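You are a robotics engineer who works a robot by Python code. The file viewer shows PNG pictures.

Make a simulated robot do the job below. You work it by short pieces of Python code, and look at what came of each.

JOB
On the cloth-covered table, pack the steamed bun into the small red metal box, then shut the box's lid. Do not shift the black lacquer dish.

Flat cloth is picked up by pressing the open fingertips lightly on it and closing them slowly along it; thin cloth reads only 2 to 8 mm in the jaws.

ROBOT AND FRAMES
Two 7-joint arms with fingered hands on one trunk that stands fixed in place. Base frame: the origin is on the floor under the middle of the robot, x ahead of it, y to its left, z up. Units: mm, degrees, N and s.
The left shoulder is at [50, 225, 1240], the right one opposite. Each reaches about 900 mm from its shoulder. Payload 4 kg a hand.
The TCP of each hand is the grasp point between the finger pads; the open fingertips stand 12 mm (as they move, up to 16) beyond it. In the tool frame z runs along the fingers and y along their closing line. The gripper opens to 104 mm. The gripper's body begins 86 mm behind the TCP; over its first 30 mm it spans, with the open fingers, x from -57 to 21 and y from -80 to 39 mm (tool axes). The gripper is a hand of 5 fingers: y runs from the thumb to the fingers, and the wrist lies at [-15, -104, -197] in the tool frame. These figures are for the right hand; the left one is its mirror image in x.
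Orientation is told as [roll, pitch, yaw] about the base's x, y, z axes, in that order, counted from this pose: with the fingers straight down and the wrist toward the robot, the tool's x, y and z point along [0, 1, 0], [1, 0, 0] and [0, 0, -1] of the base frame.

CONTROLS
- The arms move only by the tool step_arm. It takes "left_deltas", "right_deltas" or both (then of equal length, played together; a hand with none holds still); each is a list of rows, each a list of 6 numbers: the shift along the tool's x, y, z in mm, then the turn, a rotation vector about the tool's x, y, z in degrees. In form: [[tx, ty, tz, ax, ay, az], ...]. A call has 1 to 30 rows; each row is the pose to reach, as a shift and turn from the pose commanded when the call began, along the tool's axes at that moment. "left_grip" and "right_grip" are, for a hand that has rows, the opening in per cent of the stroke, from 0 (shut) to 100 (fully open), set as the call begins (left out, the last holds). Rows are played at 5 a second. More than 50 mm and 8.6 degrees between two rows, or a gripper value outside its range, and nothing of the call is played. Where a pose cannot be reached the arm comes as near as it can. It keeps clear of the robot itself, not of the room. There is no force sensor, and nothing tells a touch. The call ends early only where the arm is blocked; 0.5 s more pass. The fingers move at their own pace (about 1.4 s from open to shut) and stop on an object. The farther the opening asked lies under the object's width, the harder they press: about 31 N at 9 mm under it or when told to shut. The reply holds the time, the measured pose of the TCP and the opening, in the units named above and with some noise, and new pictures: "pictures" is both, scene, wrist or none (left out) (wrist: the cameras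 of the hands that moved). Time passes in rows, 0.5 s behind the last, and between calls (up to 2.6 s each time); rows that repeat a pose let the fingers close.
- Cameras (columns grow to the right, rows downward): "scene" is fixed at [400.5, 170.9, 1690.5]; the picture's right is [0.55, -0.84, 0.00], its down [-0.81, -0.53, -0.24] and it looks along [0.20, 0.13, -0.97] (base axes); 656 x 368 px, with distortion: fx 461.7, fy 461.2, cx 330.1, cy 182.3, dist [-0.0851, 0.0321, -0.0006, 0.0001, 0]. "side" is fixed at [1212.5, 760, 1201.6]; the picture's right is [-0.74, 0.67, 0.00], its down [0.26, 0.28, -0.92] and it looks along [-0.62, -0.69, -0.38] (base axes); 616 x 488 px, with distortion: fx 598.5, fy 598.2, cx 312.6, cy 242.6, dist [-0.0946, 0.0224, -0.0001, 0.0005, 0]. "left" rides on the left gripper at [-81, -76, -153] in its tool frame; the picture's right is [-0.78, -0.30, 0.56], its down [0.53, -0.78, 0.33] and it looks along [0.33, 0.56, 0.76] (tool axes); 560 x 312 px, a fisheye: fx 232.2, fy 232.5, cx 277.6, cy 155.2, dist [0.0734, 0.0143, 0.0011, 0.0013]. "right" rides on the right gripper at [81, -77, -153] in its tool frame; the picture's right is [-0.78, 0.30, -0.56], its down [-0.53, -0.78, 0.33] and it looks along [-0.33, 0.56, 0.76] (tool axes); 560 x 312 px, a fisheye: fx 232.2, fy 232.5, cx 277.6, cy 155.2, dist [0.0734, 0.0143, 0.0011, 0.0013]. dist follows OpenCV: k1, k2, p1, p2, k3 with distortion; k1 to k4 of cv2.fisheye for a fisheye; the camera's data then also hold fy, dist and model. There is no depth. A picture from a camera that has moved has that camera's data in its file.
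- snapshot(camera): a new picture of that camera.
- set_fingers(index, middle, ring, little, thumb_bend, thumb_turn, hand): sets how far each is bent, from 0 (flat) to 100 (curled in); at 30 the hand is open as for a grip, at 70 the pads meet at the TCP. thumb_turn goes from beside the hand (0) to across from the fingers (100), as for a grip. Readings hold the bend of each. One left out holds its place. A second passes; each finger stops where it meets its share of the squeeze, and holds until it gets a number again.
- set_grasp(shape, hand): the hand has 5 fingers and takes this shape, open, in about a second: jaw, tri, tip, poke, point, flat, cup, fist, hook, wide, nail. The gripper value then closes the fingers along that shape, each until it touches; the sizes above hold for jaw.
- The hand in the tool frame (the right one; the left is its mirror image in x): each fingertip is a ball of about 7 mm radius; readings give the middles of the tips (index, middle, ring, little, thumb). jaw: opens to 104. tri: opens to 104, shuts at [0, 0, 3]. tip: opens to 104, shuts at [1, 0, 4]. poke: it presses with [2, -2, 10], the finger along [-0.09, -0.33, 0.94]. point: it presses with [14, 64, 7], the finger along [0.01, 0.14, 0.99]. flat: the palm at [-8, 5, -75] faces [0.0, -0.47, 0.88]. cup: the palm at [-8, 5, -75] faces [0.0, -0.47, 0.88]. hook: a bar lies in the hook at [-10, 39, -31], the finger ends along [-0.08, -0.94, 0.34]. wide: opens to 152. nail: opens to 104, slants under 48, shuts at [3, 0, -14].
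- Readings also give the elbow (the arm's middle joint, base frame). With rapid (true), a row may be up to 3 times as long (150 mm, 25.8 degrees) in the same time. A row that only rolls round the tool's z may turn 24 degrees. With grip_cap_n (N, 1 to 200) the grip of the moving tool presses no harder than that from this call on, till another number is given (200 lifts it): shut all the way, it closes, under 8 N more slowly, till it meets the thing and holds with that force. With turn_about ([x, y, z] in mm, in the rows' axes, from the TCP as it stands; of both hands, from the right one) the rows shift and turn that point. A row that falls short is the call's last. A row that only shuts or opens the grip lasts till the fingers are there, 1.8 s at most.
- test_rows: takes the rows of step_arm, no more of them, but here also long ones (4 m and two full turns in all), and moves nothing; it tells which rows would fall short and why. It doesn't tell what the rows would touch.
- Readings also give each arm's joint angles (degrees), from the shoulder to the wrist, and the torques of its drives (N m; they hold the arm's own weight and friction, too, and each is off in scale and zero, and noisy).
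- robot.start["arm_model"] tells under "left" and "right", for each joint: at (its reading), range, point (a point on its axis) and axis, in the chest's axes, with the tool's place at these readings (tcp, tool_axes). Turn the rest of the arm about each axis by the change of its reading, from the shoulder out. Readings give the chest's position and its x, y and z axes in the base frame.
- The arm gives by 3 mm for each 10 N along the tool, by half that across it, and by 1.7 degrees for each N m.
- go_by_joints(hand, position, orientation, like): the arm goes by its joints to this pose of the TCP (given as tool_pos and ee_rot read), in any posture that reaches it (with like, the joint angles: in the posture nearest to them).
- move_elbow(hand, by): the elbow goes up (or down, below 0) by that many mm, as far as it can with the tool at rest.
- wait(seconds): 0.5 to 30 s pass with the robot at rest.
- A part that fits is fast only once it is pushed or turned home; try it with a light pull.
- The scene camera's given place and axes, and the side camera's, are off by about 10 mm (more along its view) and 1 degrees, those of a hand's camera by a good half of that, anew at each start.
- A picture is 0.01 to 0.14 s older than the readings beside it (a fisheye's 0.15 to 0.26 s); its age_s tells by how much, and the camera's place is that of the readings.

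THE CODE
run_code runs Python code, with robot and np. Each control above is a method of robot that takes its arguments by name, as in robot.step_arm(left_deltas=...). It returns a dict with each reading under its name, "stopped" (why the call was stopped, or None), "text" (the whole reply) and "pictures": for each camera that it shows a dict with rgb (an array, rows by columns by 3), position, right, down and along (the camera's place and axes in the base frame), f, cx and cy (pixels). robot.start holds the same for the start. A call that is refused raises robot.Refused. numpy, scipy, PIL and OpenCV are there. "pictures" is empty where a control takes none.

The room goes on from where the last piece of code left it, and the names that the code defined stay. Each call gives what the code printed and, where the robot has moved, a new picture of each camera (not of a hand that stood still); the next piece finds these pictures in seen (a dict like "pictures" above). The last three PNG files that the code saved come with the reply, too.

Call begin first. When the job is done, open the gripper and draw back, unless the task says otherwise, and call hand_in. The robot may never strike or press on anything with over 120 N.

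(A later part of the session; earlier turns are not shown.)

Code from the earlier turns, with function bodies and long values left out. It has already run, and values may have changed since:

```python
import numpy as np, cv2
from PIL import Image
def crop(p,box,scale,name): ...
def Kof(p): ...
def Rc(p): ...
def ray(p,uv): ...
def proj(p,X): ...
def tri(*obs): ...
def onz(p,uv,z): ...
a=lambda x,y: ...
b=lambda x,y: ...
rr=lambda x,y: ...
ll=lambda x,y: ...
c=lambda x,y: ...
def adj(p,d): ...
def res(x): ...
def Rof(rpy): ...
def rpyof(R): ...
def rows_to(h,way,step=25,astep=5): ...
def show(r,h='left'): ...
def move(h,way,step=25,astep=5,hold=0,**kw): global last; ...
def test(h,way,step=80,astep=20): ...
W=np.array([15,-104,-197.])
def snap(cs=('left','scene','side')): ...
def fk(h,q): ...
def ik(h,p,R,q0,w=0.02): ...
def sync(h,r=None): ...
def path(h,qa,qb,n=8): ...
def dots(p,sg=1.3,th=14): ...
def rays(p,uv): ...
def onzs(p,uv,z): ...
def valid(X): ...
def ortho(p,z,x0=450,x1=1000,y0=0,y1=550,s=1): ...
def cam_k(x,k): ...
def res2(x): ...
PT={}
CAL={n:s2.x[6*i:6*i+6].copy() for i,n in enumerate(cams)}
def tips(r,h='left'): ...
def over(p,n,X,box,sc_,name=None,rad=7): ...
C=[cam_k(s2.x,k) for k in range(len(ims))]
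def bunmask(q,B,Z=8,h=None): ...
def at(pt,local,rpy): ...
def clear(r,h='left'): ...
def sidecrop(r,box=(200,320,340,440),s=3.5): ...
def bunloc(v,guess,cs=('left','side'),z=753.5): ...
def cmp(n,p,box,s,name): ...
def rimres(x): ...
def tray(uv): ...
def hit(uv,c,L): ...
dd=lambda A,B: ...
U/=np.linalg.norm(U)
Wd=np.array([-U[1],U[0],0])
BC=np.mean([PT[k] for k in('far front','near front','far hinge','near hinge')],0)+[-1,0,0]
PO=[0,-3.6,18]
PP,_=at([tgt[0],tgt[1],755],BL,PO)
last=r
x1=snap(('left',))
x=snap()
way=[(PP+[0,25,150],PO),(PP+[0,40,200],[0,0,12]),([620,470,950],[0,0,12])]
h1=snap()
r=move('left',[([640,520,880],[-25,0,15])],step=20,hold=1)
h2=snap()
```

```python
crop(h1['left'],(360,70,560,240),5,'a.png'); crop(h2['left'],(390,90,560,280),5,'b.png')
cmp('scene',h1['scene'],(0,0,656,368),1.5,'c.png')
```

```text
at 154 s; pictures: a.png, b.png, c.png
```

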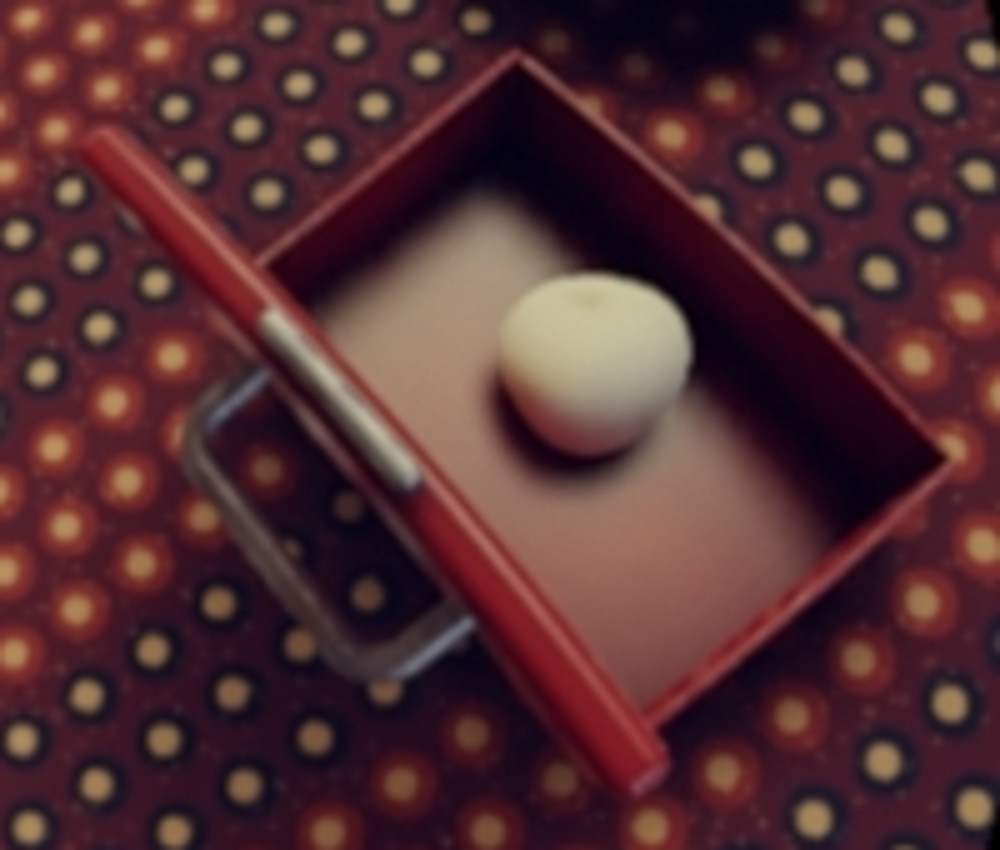

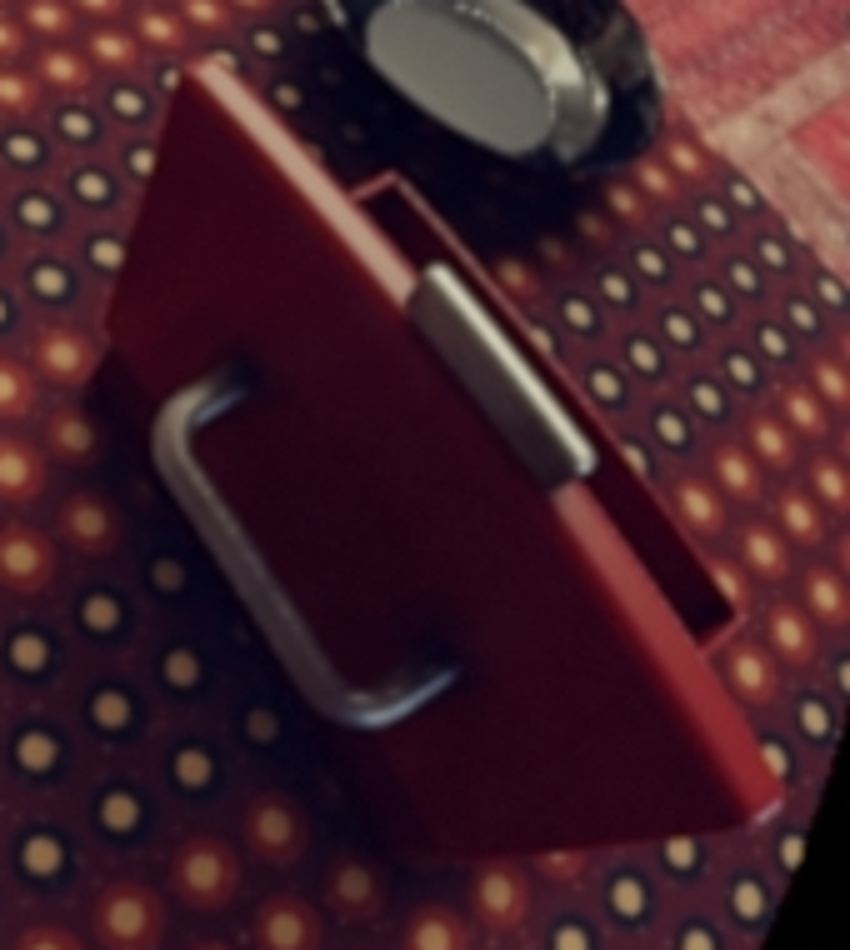

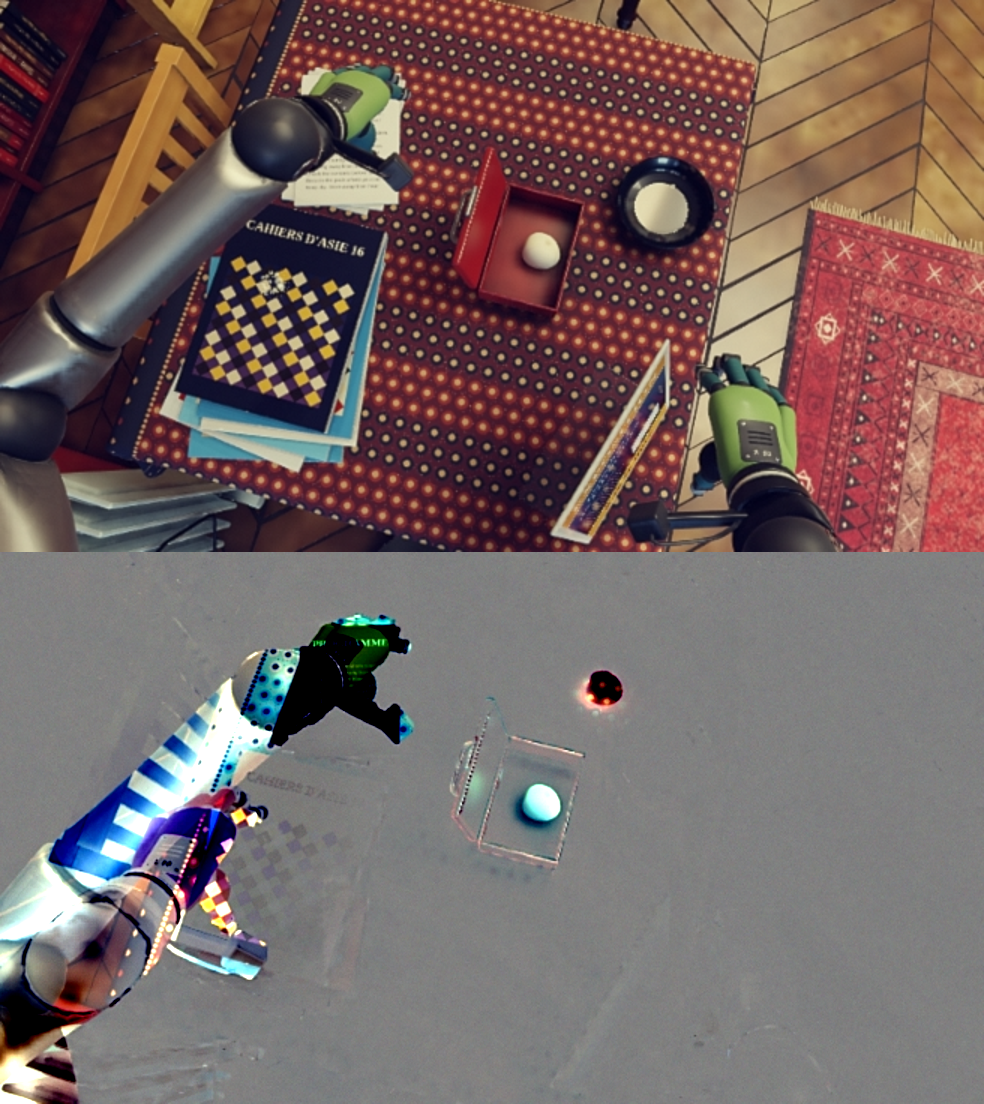

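```python
A1=lambda x,y:(adj(h1['left'],CAL['left']),(360+(x+.5)/5-.5,70+(y+.5)/5-.5))
A2=lambda x,y:(adj(h2['left'],CAL['left']),(390+(x+.5)/5-.5,90+(y+.5)/5-.5))
A3=lambda x,y:(adj(h2['side'],CAL['side']),(370+(x+.5)/7-.5,225+(y+.5)/7-.5))
F={'h far corner':[A1(192,445),A2(163,425),A3(457,611)],
'h near corner':[A1(365,672),A2(348,718),A3(580,462)],
'h far foot':[A1(268,378),A2(240,378),A3(338,568)],
'h near foot':[A1(470,612),A2(445,665),A3(470,418)],
'lid far':[A1(97,140),A2(203,67),A3(281,388)],
'lid near':[A1(650,778),A2(765,810),A3(573,88)],
'far front':[A1(518,55),A2(395,177)],
'near front':[A1(948,458),A2(738,617)],
}
G={}
for k,o in F.items():
    X,e=tri(*o); G[k]=X; print(k,X,e,'uwz',np.array([(X-BC)@U,(X-BC)@Wd,X[2]]))
for nm,px in (('far hinge rim',(93,905)),('lid low far',(143,910))):
    o,d=ray(*A3(*px)); t=(78.5-(o-BC)@U)/(d@U); X=o+t*d; print(nm,np.array([(X-BC)@U,(X-BC)@Wd,X[2]]))
```

```text
h far corner [660.2 376.2 835.8] [2.2 2.3 0.4] uwz [ 34.2 101.5 835.8]
h near corner [596.6 356.6 836.2] [0.9 0.5 0.6] uwz [-32.3 102.5 836.2]
h far foot [667.6 355.  838.2] [2.3 2.5 0.7] uwz [ 34.7  79.  838.2]
h near foot [601.3 333.  838.6] [1.8 1.1 1.4] uwz [-35.1  78.6 838.6]
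lid far [707.8 370.5 893.4] [0.7 0.9 0.4] uwz [ 77.7  81.4 893.4]
lid near [560.  322.7 892.4] [1.  1.2 0.7] uwz [-77.6  81.5 892.4]
far front [752.9 239.6 781.1] [0.7 0.7] uwz [ 80.2 -57.  781.1]
near front [602.6 192.3 781.2] [0.3 0.3] uwz [-77.4 -55.7 781.2]
far hinge rim [ 78.5  53.7 784.5]
lid low far [ 78.5  63.2 786.5]
at 154 s; pictures: none, as the robot has not moved
```

```python
print('chair near top',tri((C[0],(36,203)),(C[2],(208,276))))
Z=np.array([0,0,1.]); HW,HZ=56.,785.
def Rth(th):
    t=np.radians(th); z=-Wd*np.sin(t)-Z*np.cos(t); y=Wd*np.cos(t)-Z*np.sin(t); return np.array([np.cross(y,z),y,z]).T
def uwz(u,w,z): return np.array([BC[0],BC[1],0])+u*U+w*Wd+z*Z
def lidpt(phi,al,no,u=0):
    f=np.radians(phi); return uwz(u,HW-al*np.cos(f)+no*np.sin(f),HZ+al*np.sin(f)+no*np.cos(f))
PH0=100.2; AL,NO=57.3,35.8
def hp(phi,u=3):
    th=20+50*phi/PH0; R=Rth(th); return lidpt(phi,AL,NO,u)+R[:,2]*1.0,R
p,R=hp(PH0); pre=(p-40*R[:,2],R); print(p,pre[0],pre[0]+R@W)
way=[([625,440,960],[0,0,15]),(uwz(3,150,950),Rth(25)),(uwz(3,160,880),Rth(60)),pre]
test('left',way); test('left',way+[hp(f) for f in np.linspace(PH0,0,8)])
q=np.array(last['left_joint angles'])
for p_,R_ in way+[hp(f) for f in np.linspace(PH0,0,5)]:
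    q,e=ik('left',np.array(p_,float),R_,q); pts=fk('left',q)[2]; print(q,round(e,1),'wrist',pts[5],'elbow',pts[3])
```

```text
chair near top (array([239.8, 747.5, 827.8]), array([2.1, 2.1]))
[630.9 365.6 834.7] [619.3 401.3 848.4] [ 558.8  538.9 1013.5]
every row is in reach
left fingertips at the last pose, as now bent (base frame): [[619.0, 426.0, 785.0], [602.0, 419.0, 780.0], [585.0, 418.0, 783.0], [559.0, 433.0, 793.0], [622.0, 393.0, 864.0]]
every row is in reach
left fingertips at the last pose, as now bent (base frame): [[650.0, 331.0, 797.0], [632.0, 328.0, 793.0], [615.0, 323.0, 798.0], [594.0, 323.0, 821.0], [668.0, 251.0, 823.0]]
[ 44.3  56.2 -36.7  87.6  45.3 -69.6  34.4] 0.0 wrist [ 520.3  427.5 1157.3] elbow [ 204.3  508.8 1103.8]
[  53.    36.9  -28.4   68.4   35.6 -113.3  111.8] 0.0 wrist [ 604.8  397.3 1172.9] elbow [ 288.5  427.2 1081.4]
[ 40.4  37.1  -7.   55.7  55.9 -96.5  95.8] 0.0 wrist [ 561.6  530.4 1069.1] elbow [ 246.9  433.9 1038.5]
[ 39.7  33.7  -3.4  47.2  60.7 -91.7  88.8] 0.0 wrist [ 558.8  539.  1014. ] elbow [ 251.5  417.9 1027.3]
[ 39.2  30.5  -4.7  48.3  59.3 -89.3  91.3] 0.0 wrist [ 570.4  503.3 1000.4] elbow [ 256.6  400.8 1017.5]
[ 40.6  29.4 -11.3  57.8  49.9 -92.9 103. ] 0.0 wrist [ 590.4  441.6 1043.1] elbow [ 264.3  393.1 1018.9]
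[ 44.4  26.3 -19.3  60.4  40.1 -96.8 111.3] 0.0 wrist [ 613.1  371.5 1064.6] elbow [ 284.8  373.9 1026.1]
[ 48.9  21.4 -27.8  56.9  30.6 -99.6 116.9] 0.0 wrist [ 636.3  300.2 1063.3] elbow [ 309.7  343.7 1036.3]
[  53.6   14.8  -36.    47.1   22.  -100.1  120.5] 0.0 wrist [ 657.6  234.6 1040.9] elbow [ 334.2  302.9 1049.8]
at 154 s; pictures: scene, side
```

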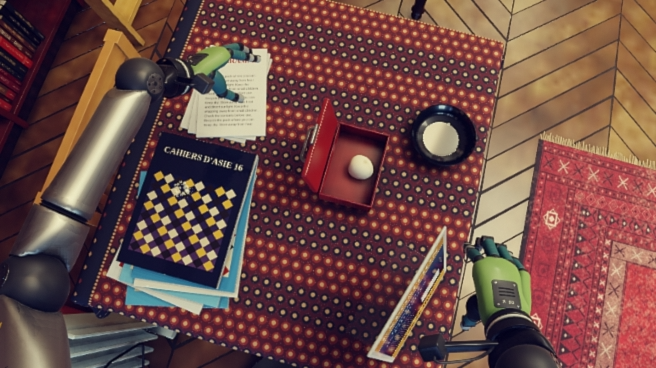

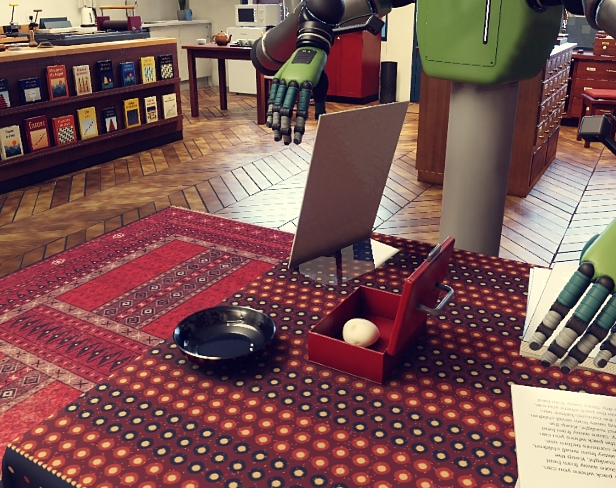

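```python
r=move('left',[([625,450,950],[-10,0,15])],step=25,hold=1)
r=robot.set_grasp(shape='jaw',hand='left')
way=[(uwz(3,165,925),Rth(50)),(uwz(3,160,875),Rth(65)),pre]
test('left',way)
r=move('left',way,step=15,astep=5,hold=2,left_grip=28); clear(r); print(r['left_fingertips'])
x=snap()
bar=np.array([lidpt(PH0,AL,NO,u) for u in (-30,0,30)])
over(x['left'],'left',np.vstack([tips(x['r']),bar]),(200,100,400,290),5,'a.png',rad=4); over(x['side'],'side',np.vstack([tips(x['r']),bar]),(400,220,560,360),6,'b.png',rad=4);
```

```text
t 155.4 stopped None pos [624.9, 451.9, 949.2] rot [-10.0, -0.1, 14.8] w 70.6 
  q [42.6, 60.3, -37.9, 83.9, 57.4, -58.9, 32.9] tq [13.51, 10.82, 7.79, 2.45, -0.18, 1.0, -0.09] elbow [186.4, 522.8, 1113.6]
every row is in reach
left fingertips at the last pose, as now bent (base frame): [[620.0, 419.0, 793.0], [604.0, 414.0, 791.0], [587.0, 412.0, 791.0], [568.0, 422.0, 802.0], [626.0, 381.0, 902.0]]
t 162.4 stopped None pos [619.9, 400.6, 848.4] rot [0.6, 69.7, 108.3] w 28.1 
  q [41.6, 40.3, -21.1, 47.1, 76.6, -85.0, 91.5] tq [15.04, 10.85, 3.91, 4.42, 0.46, 0.08, 0.01] elbow [245.6, 442.8, 1049.6]
arm axis-lid 151, arm-poster 385 cam-poster 467, wrist dist 639.1
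[[-6.6, 22.0, 4.5], [10.5, 21.4, 4.1], [27.8, 22.1, 0.0], [42.2, 24.9, -11.9], [0.9, -22.2, 2.3]]
at 163 s; pictures: scene, left, side, a.png, b.png
```

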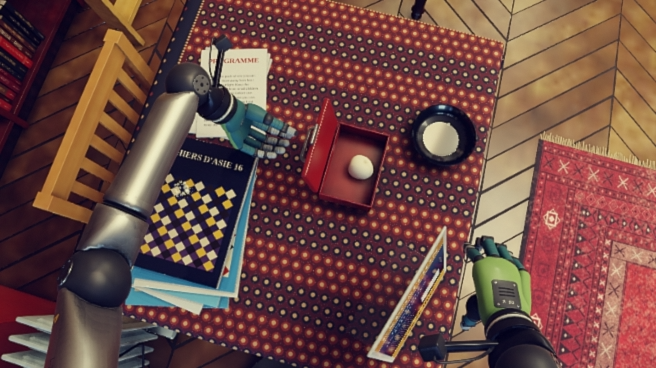

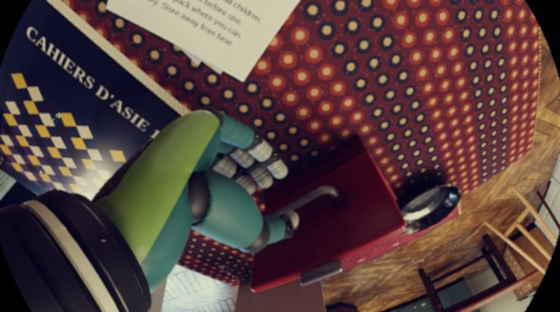

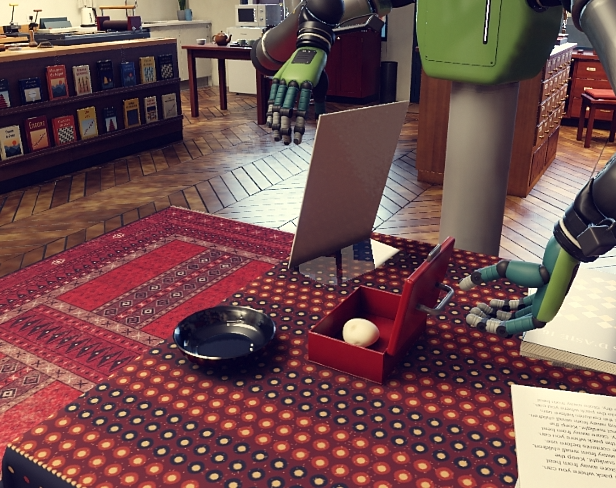

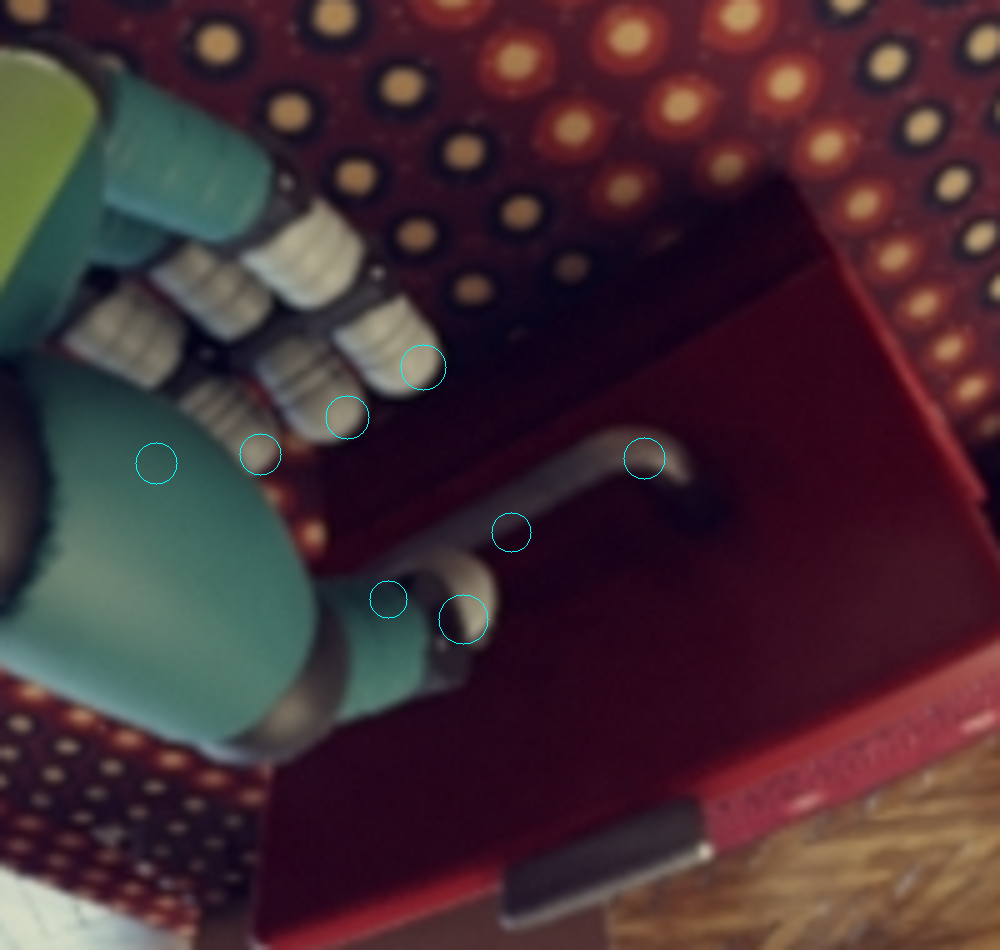

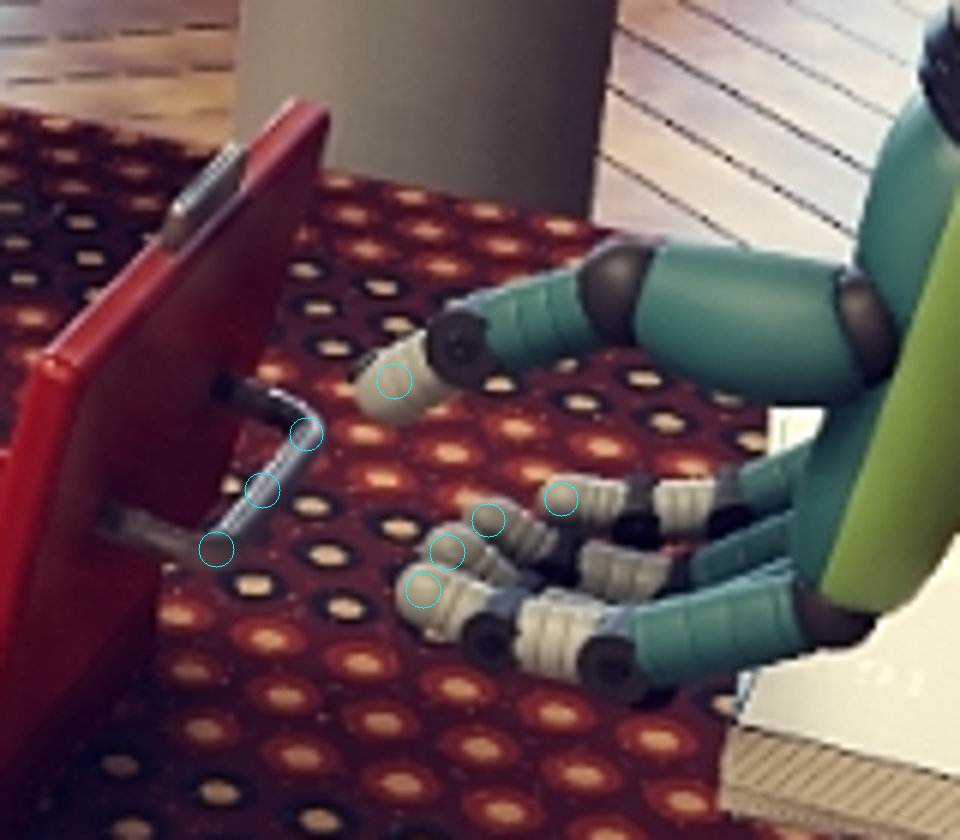

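```python
def hp(phi,u=3):
    th=20+50*phi/PH0; R=Rth(th); return lidpt(phi,AL-0.7,NO,u),R
r=move('left',[hp(PH0)],step=6,hold=2,left_grip=22); x1=snap(('left','side'))
r=move('left',[hp(PH0)],hold=10,left_grip=0,grip_cap_n=9); print(r['left_bend'],r['left_fingertips'])
x=snap(); print(x['r']['left_gripper_width'])
Image.fromarray(np.hstack([over(y['left'],'left',np.vstack([tips(y['r']),bar]),(220,130,380,290),4.5,rad=4) for y in (x1,x)])).save('a.png')
Image.fromarray(np.hstack([over(y['side'],'side',np.vstack([tips(y['r']),bar]),(390,230,510,350),6,rad=4) for y in (x1,x)])).save('b.png')
```

```text
t 164.9 stopped None pos [631.1, 365.7, 833.7] rot [0.3, 70.2, 108.2] w 23.9 
  q [41.5, 37.9, -23.9, 47.9, 76.9, -81.8, 94.0] tq [15.52, 9.73, 4.16, 4.65, 0.56, 0.05, -0.04] elbow [251.3, 430.8, 1043.0]
t 168.9 stopped None pos [631.3, 365.2, 833.4] rot [0.1, 70.2, 108.1] w 3.0 
  q [41.5, 37.8, -23.9, 47.9, 76.9, -81.7, 93.9] tq [16.93, 11.03, 5.13, 4.31, 0.56, 0.1, -0.04] elbow [253.8, 432.5, 1040.2]
[70.0, 70.0, 69.0, 72.0, 68.0, 100.0] [[-5.8, 6.0, 4.1], [10.6, 6.7, 3.4], [27.3, 9.3, 0.5], [42.5, 2.1, -12.3], [0.2, -9.0, 2.6]]
3.0
at 170 s; pictures: scene, left, side, a.png, b.png
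```

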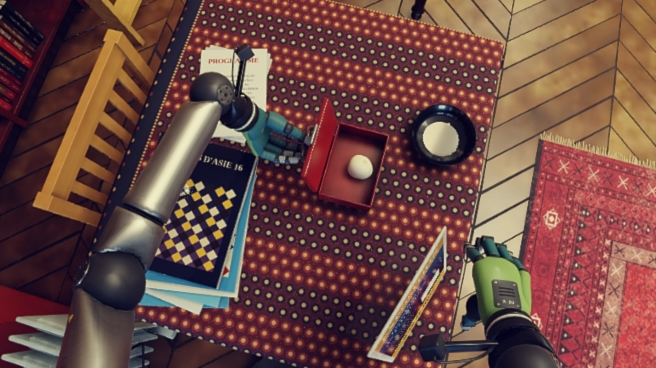

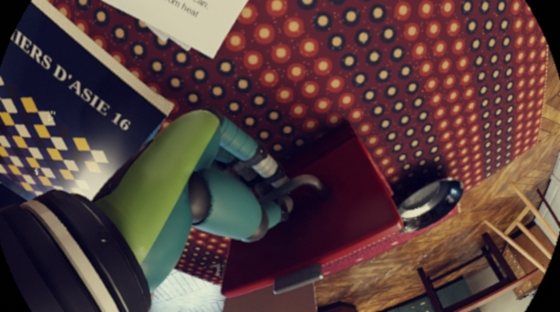

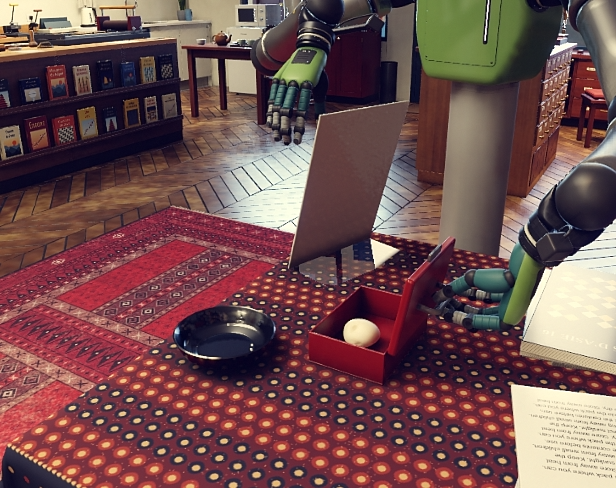

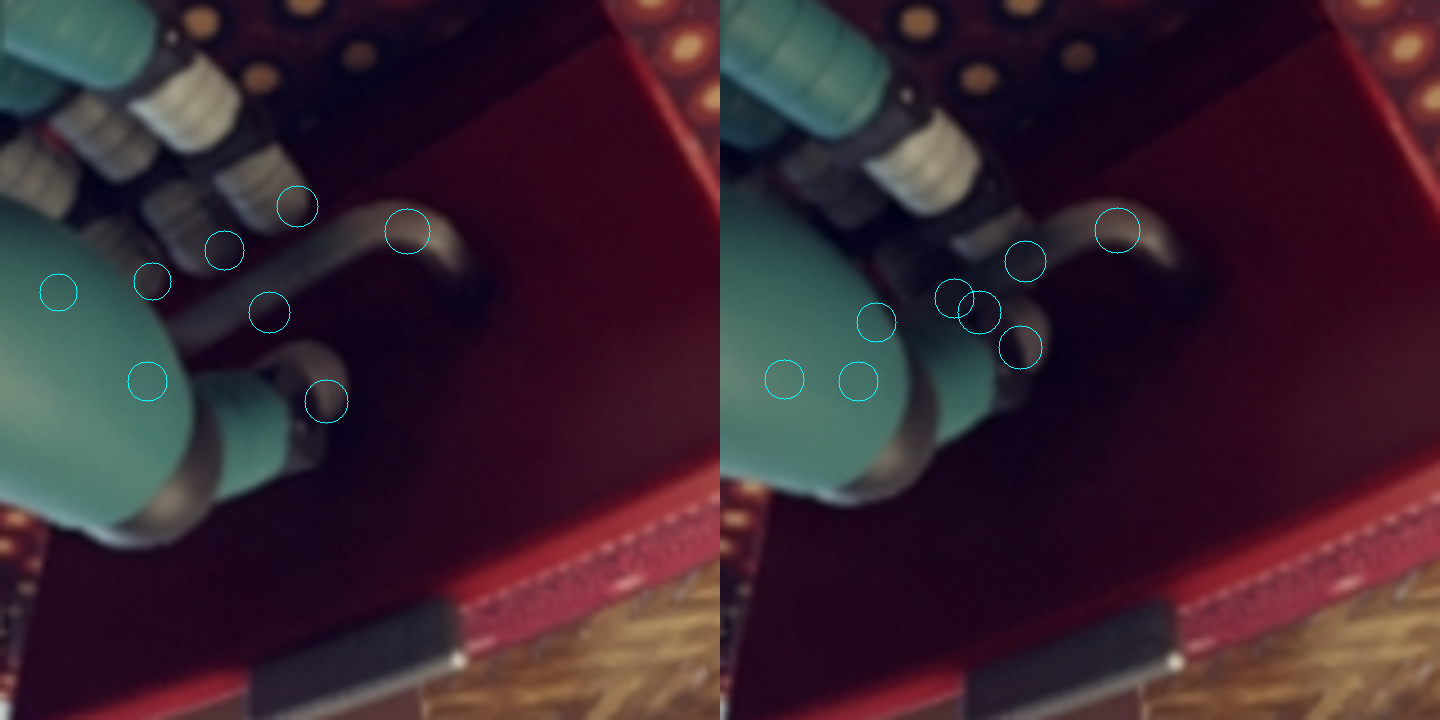

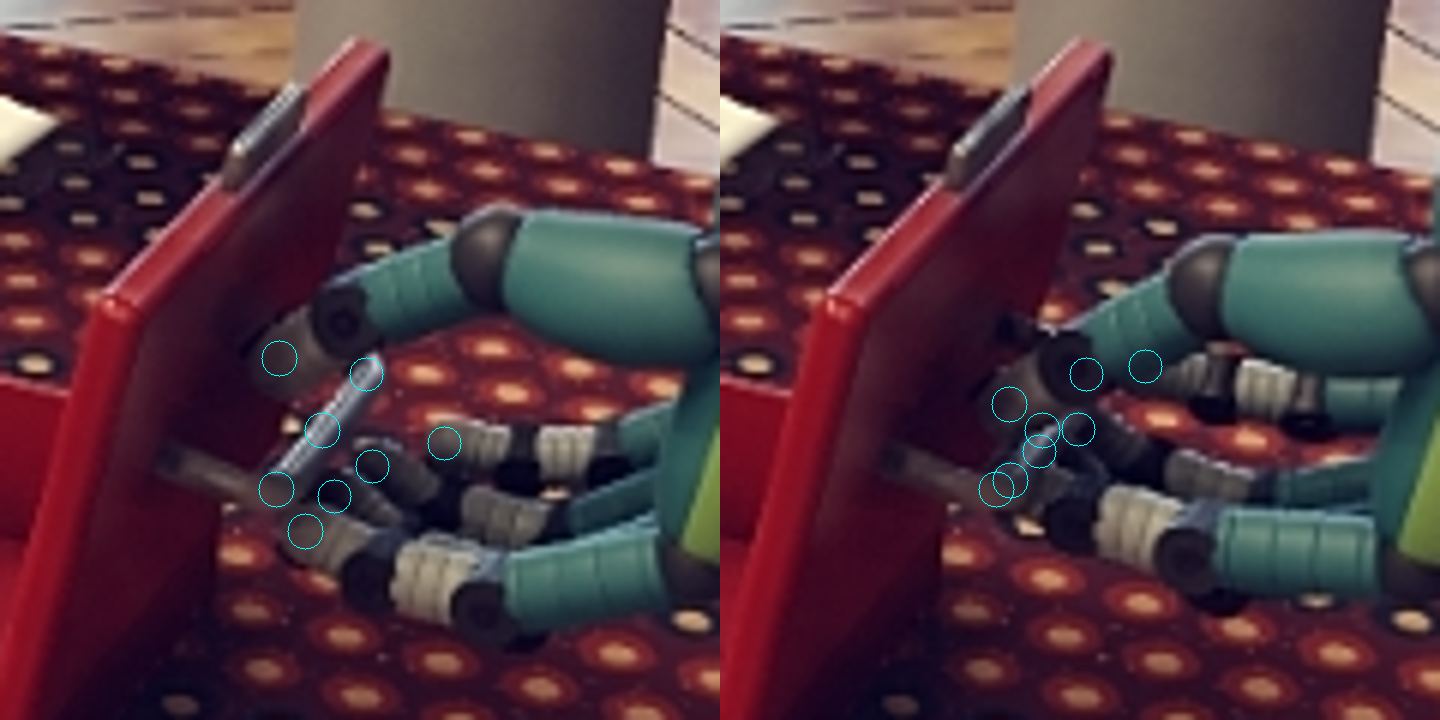

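```python
def lidmodel(phi):
    return np.array([lidpt(phi,109.5,5,78),lidpt(phi,109.5,5,-78),PT['far front'],PT['far hinge'],PT['near front']])
def arc(f0,f1,st=3,hold=1):
    n=int(np.ceil(abs(f1-f0)/st)); r=move('left',[hp(f) for f in np.linspace(f0,f1,n+1)[1:]],hold=hold); print(r['left_bend'])
    p=robot.snapshot(camera='side')['pictures']['side']; return over(p,'side',lidmodel(f1),(290,220,500,400),3.4,rad=2)
t1=arc(PH0,82); t2=arc(82,60)
Image.fromarray(np.hstack([t1,t2])).save('a.png')
```

```text
t 171.3 stopped None pos [636.7, 349.6, 845.7] rot [0.0, 61.1, 108.0] w 1.2 
  q [43.3, 38.1, -28.5, 55.5, 69.5, -83.4, 104.3] tq [17.54, 9.12, 5.75, 4.56, 0.64, 0.32, -0.06] elbow [257.2, 433.1, 1044.9]
[70.0, 71.0, 70.0, 72.0, 68.0, 100.0]
t 173.3 stopped None pos [644.4, 325.8, 851.3] rot [-0.1, 49.9, 108.1] w 1.2 
  q [47.2, 36.0, -34.8, 60.0, 60.1, -87.4, 114.3] tq [18.34, 6.88, 6.26, 4.22, 0.45, 0.44, -0.1] elbow [273.4, 422.2, 1052.9]
[71.0, 71.0, 70.0, 71.0, 68.0, 100.0]
at 173 s; pictures: scene, left, side, a.png
```

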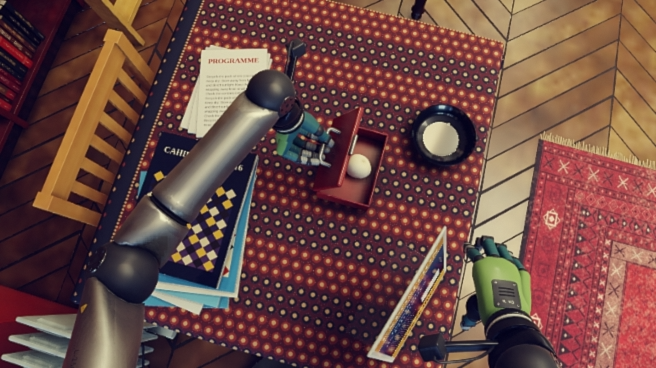

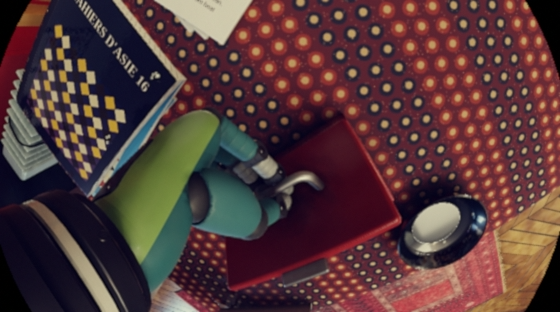

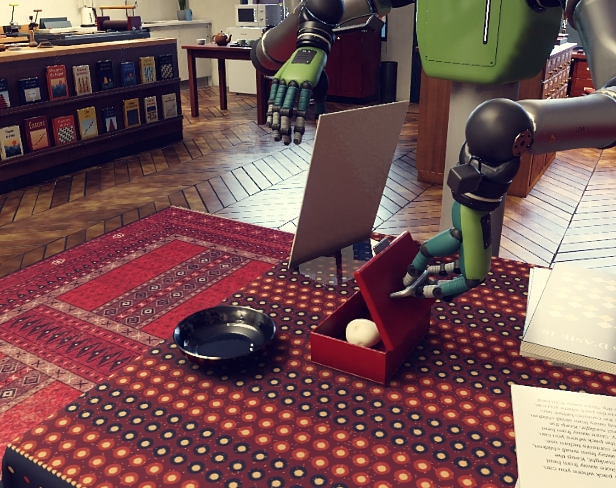

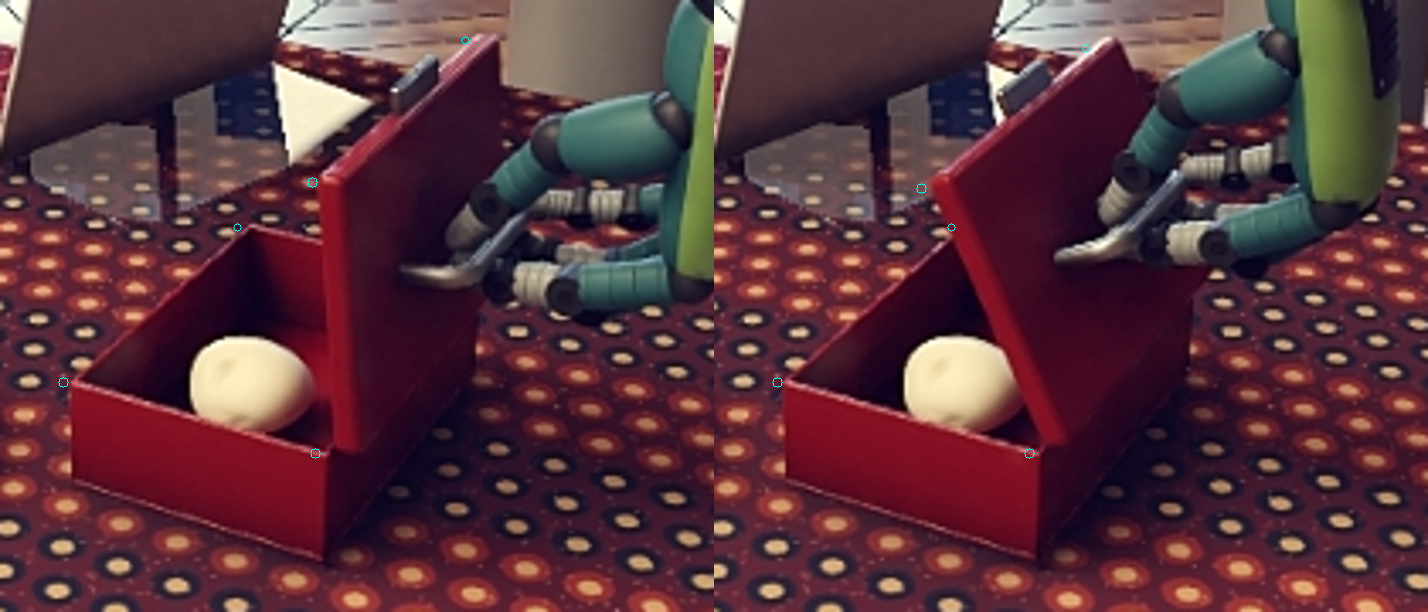

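```python
HW=57.5; t1=arc(60,35); HW=59; t2=arc(35,10)
Image.fromarray(np.hstack([t1,t2])).save('a.png'); clear(last)
```

```text
t 175.4 stopped None pos [651.3, 301.0, 845.4] rot [-0.1, 37.7, 108.0] w 1.4 
  q [52.0, 30.9, -42.1, 59.2, 50.2, -92.5, 121.5] tq [19.71, 4.84, 5.79, 4.67, 0.07, 0.17, -0.01] elbow [301.2, 394.2, 1063.1]
[71.0, 71.0, 70.0, 71.0, 68.0, 100.0]
t 177.5 stopped None pos [660.1, 279.3, 830.4] rot [0.0, 24.8, 107.7] w 0.3 
  q [56.5, 23.5, -49.6, 52.3, 41.2, -96.3, 125.3] tq [18.39, 4.34, 4.13, 2.72, -0.78, 0.05, 0.15] elbow [329.8, 351.7, 1070.2]
[71.0, 71.0, 70.0, 72.0, 68.0, 100.0]
arm axis-lid 40, arm-poster 195 cam-poster 270, wrist dist 627.9
at 178 s; pictures: scene, left, side, a.png
```

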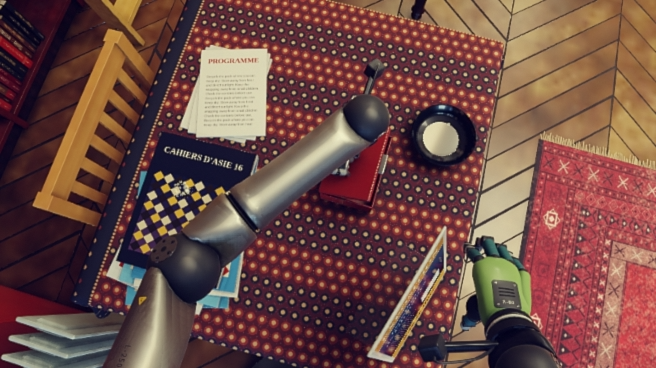

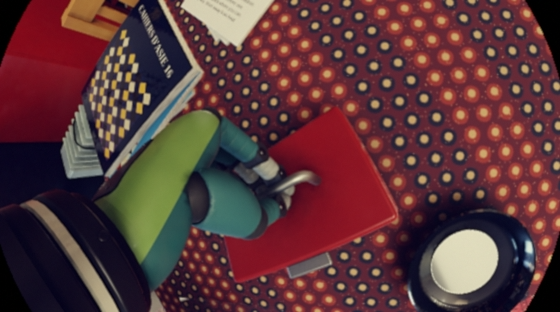

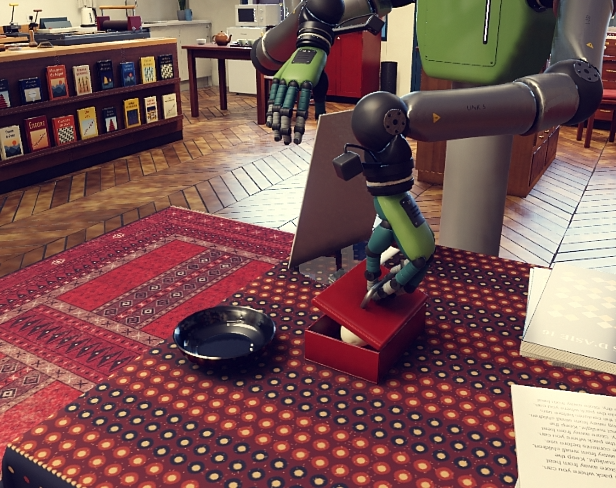

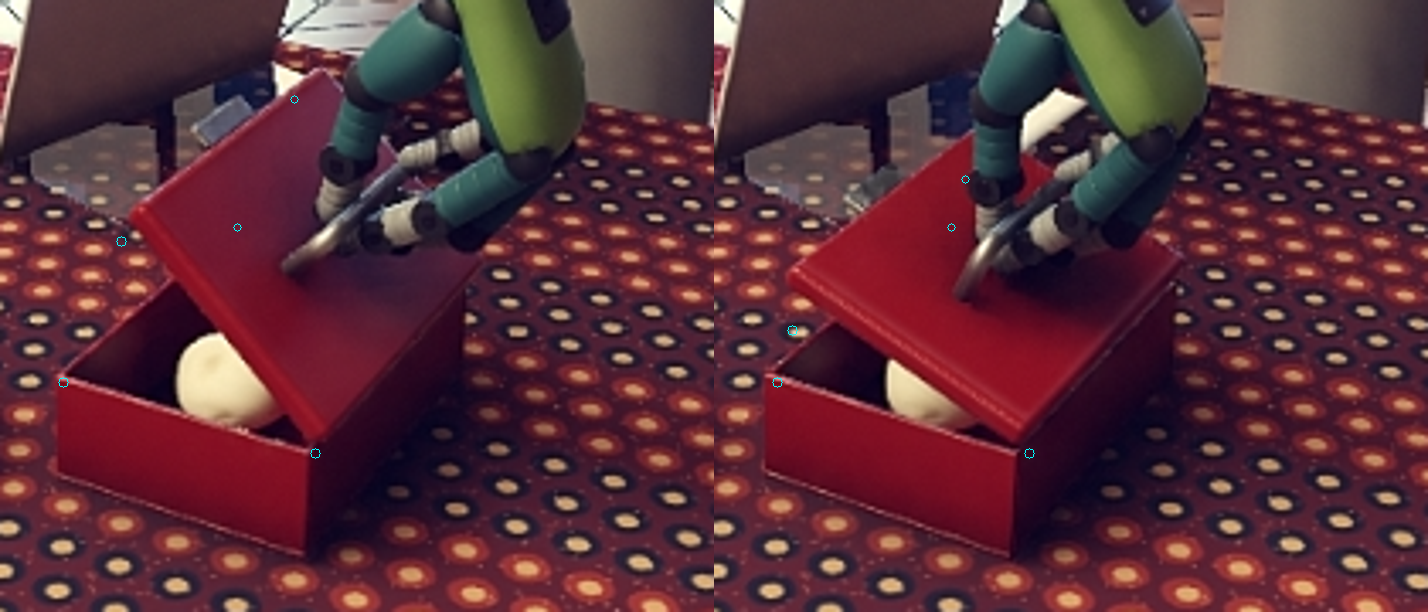

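```python
x=snap()
qs=adj(x['side'],CAL['side'])
def touw(X): return np.array([(X-BC)@U,(X-BC)@Wd,X[2]])
print('far front',touw(onz(qs,(305.7,329.8),784.5)),'far hinge',touw(onz(qs,(378.6,352.7),784.5)))
o,d=ray(qs,(313.6,299.8)); X=o+d*(77-(o-BC)@U)/(d@U); print('lid far',touw(X))
print([touw(t) for t in tips(x['r'])])
over(x['left'],'left',tips(x['r']),(220,110,410,290),5,'a.png',rad=4); over(x['side'],'side',tips(x['r']),(295,240,445,390),7,'b.png',rad=4);
```

```text
far front [ 76.1 -59.5 784.5] far hinge [ 78.7  48.  784.5]
lid far [ 77.  -46.9 833.7]
[array([ 10.9,  10.8, 825.2]), array([ -6.9,  10.7, 826. ]), array([-23.2,  15.9, 828. ]), array([-40. ,  15.3, 840.7]), array([  3.5,   3.4, 832.2])]
at 178 s; pictures: scene, side, a.png, b.png
```

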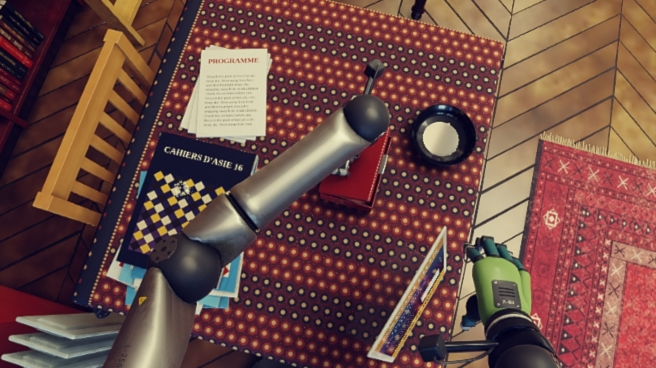

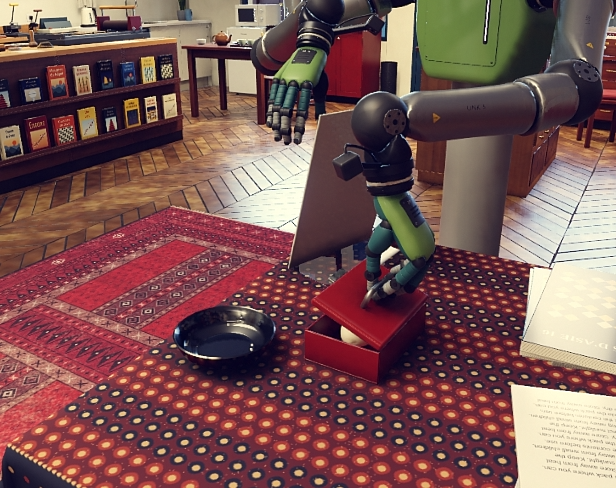

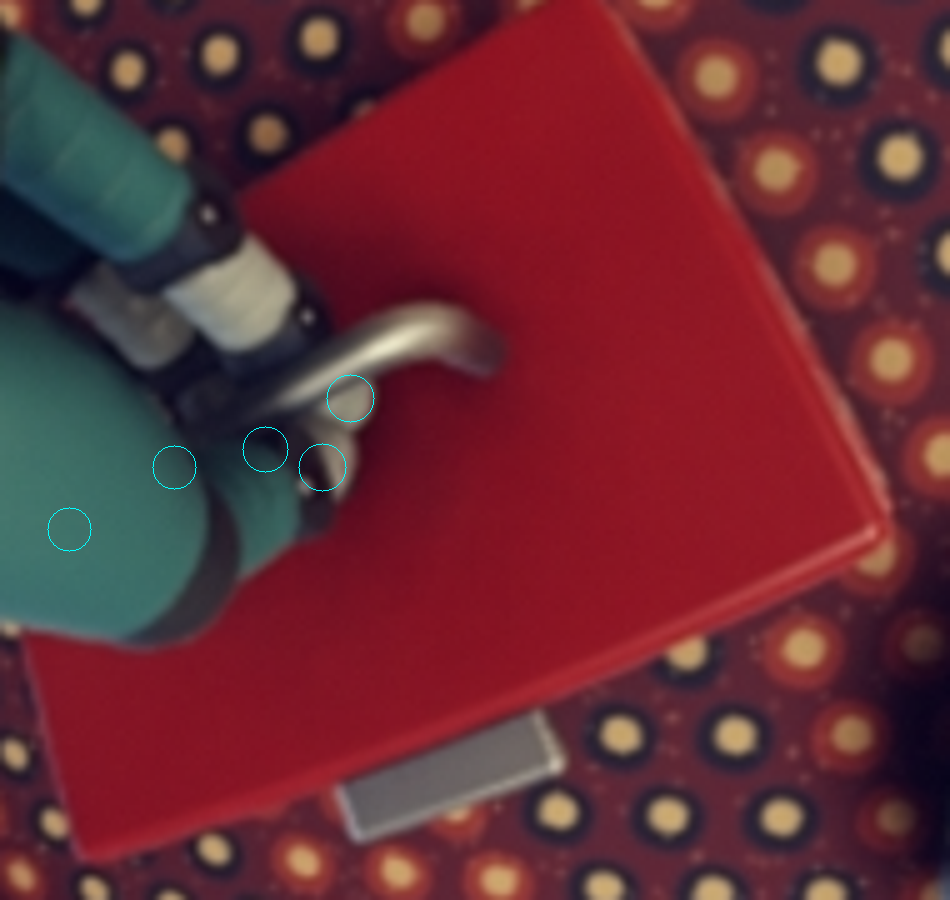

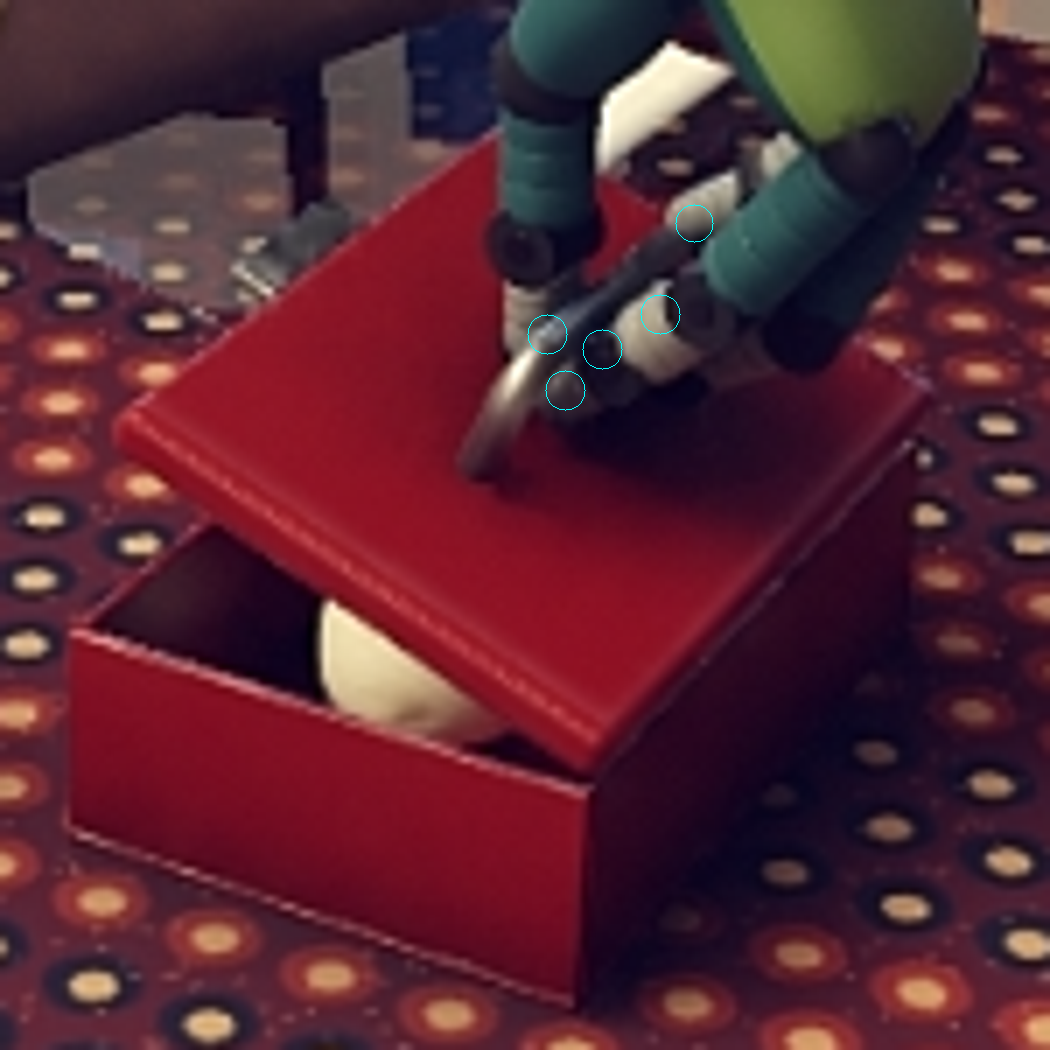

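```python
HW=50.
def hp2(phi,th): R=Rth(th); return lidpt(phi,AL,NO,3)+R[:,2]*4.5,R
print(touw(hp2(24,20)[0]),touw(hp2(0,12)[0])); test('left',[hp2(24,20),hp2(12,16),hp2(0,12)])
def lidshot(f1):
    p=robot.snapshot(camera='side')['pictures']['side']; return over(p,'side',lidmodel(f1)[:2],(290,240,450,400),4.5,rad=2)
r=move('left',[hp2(24,20)],step=2,astep=1.5,hold=2); t1=lidshot(24)
r=move('left',[hp2(f,12+8*f/24) for f in np.linspace(24,12,6)[1:]],hold=2); t2=lidshot(12); print(r['left_bend'])
Image.fromarray(np.hstack([t1,t2])).save('a.png')
```

```text
[  3.   10.7 836.8] [  3.   -8.2 816.4]
every row is in reach
left fingertips at the last pose, as now bent (base frame): [[671.0, 266.0, 811.0], [653.0, 261.0, 812.0], [637.0, 260.0, 814.0], [622.0, 252.0, 827.0], [667.0, 256.0, 816.0]]
t 179.6 stopped None pos [658.6, 281.1, 835.1] rot [0.2, 20.0, 107.9] w 0.1 
  q [58.2, 21.8, -51.9, 50.8, 38.5, -99.1, 126.3] tq [21.67, 2.91, 5.16, 4.58, -0.43, 0.04, -0.02] elbow [336.8, 341.3, 1077.9]
t 181.1 stopped None pos [661.8, 271.3, 828.0] rot [0.2, 16.0, 108.0] w 0.1 
  q [59.8, 17.9, -54.2, 45.5, 35.8, -99.2, 126.8] tq [20.02, 2.48, 4.21, 4.83, -0.49, 0.13, 0.05] elbow [347.6, 314.1, 1078.8]
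[68.0, 71.0, 70.0, 72.0, 71.0, 100.0]
at 181 s; pictures: scene, left, side, a.png
```

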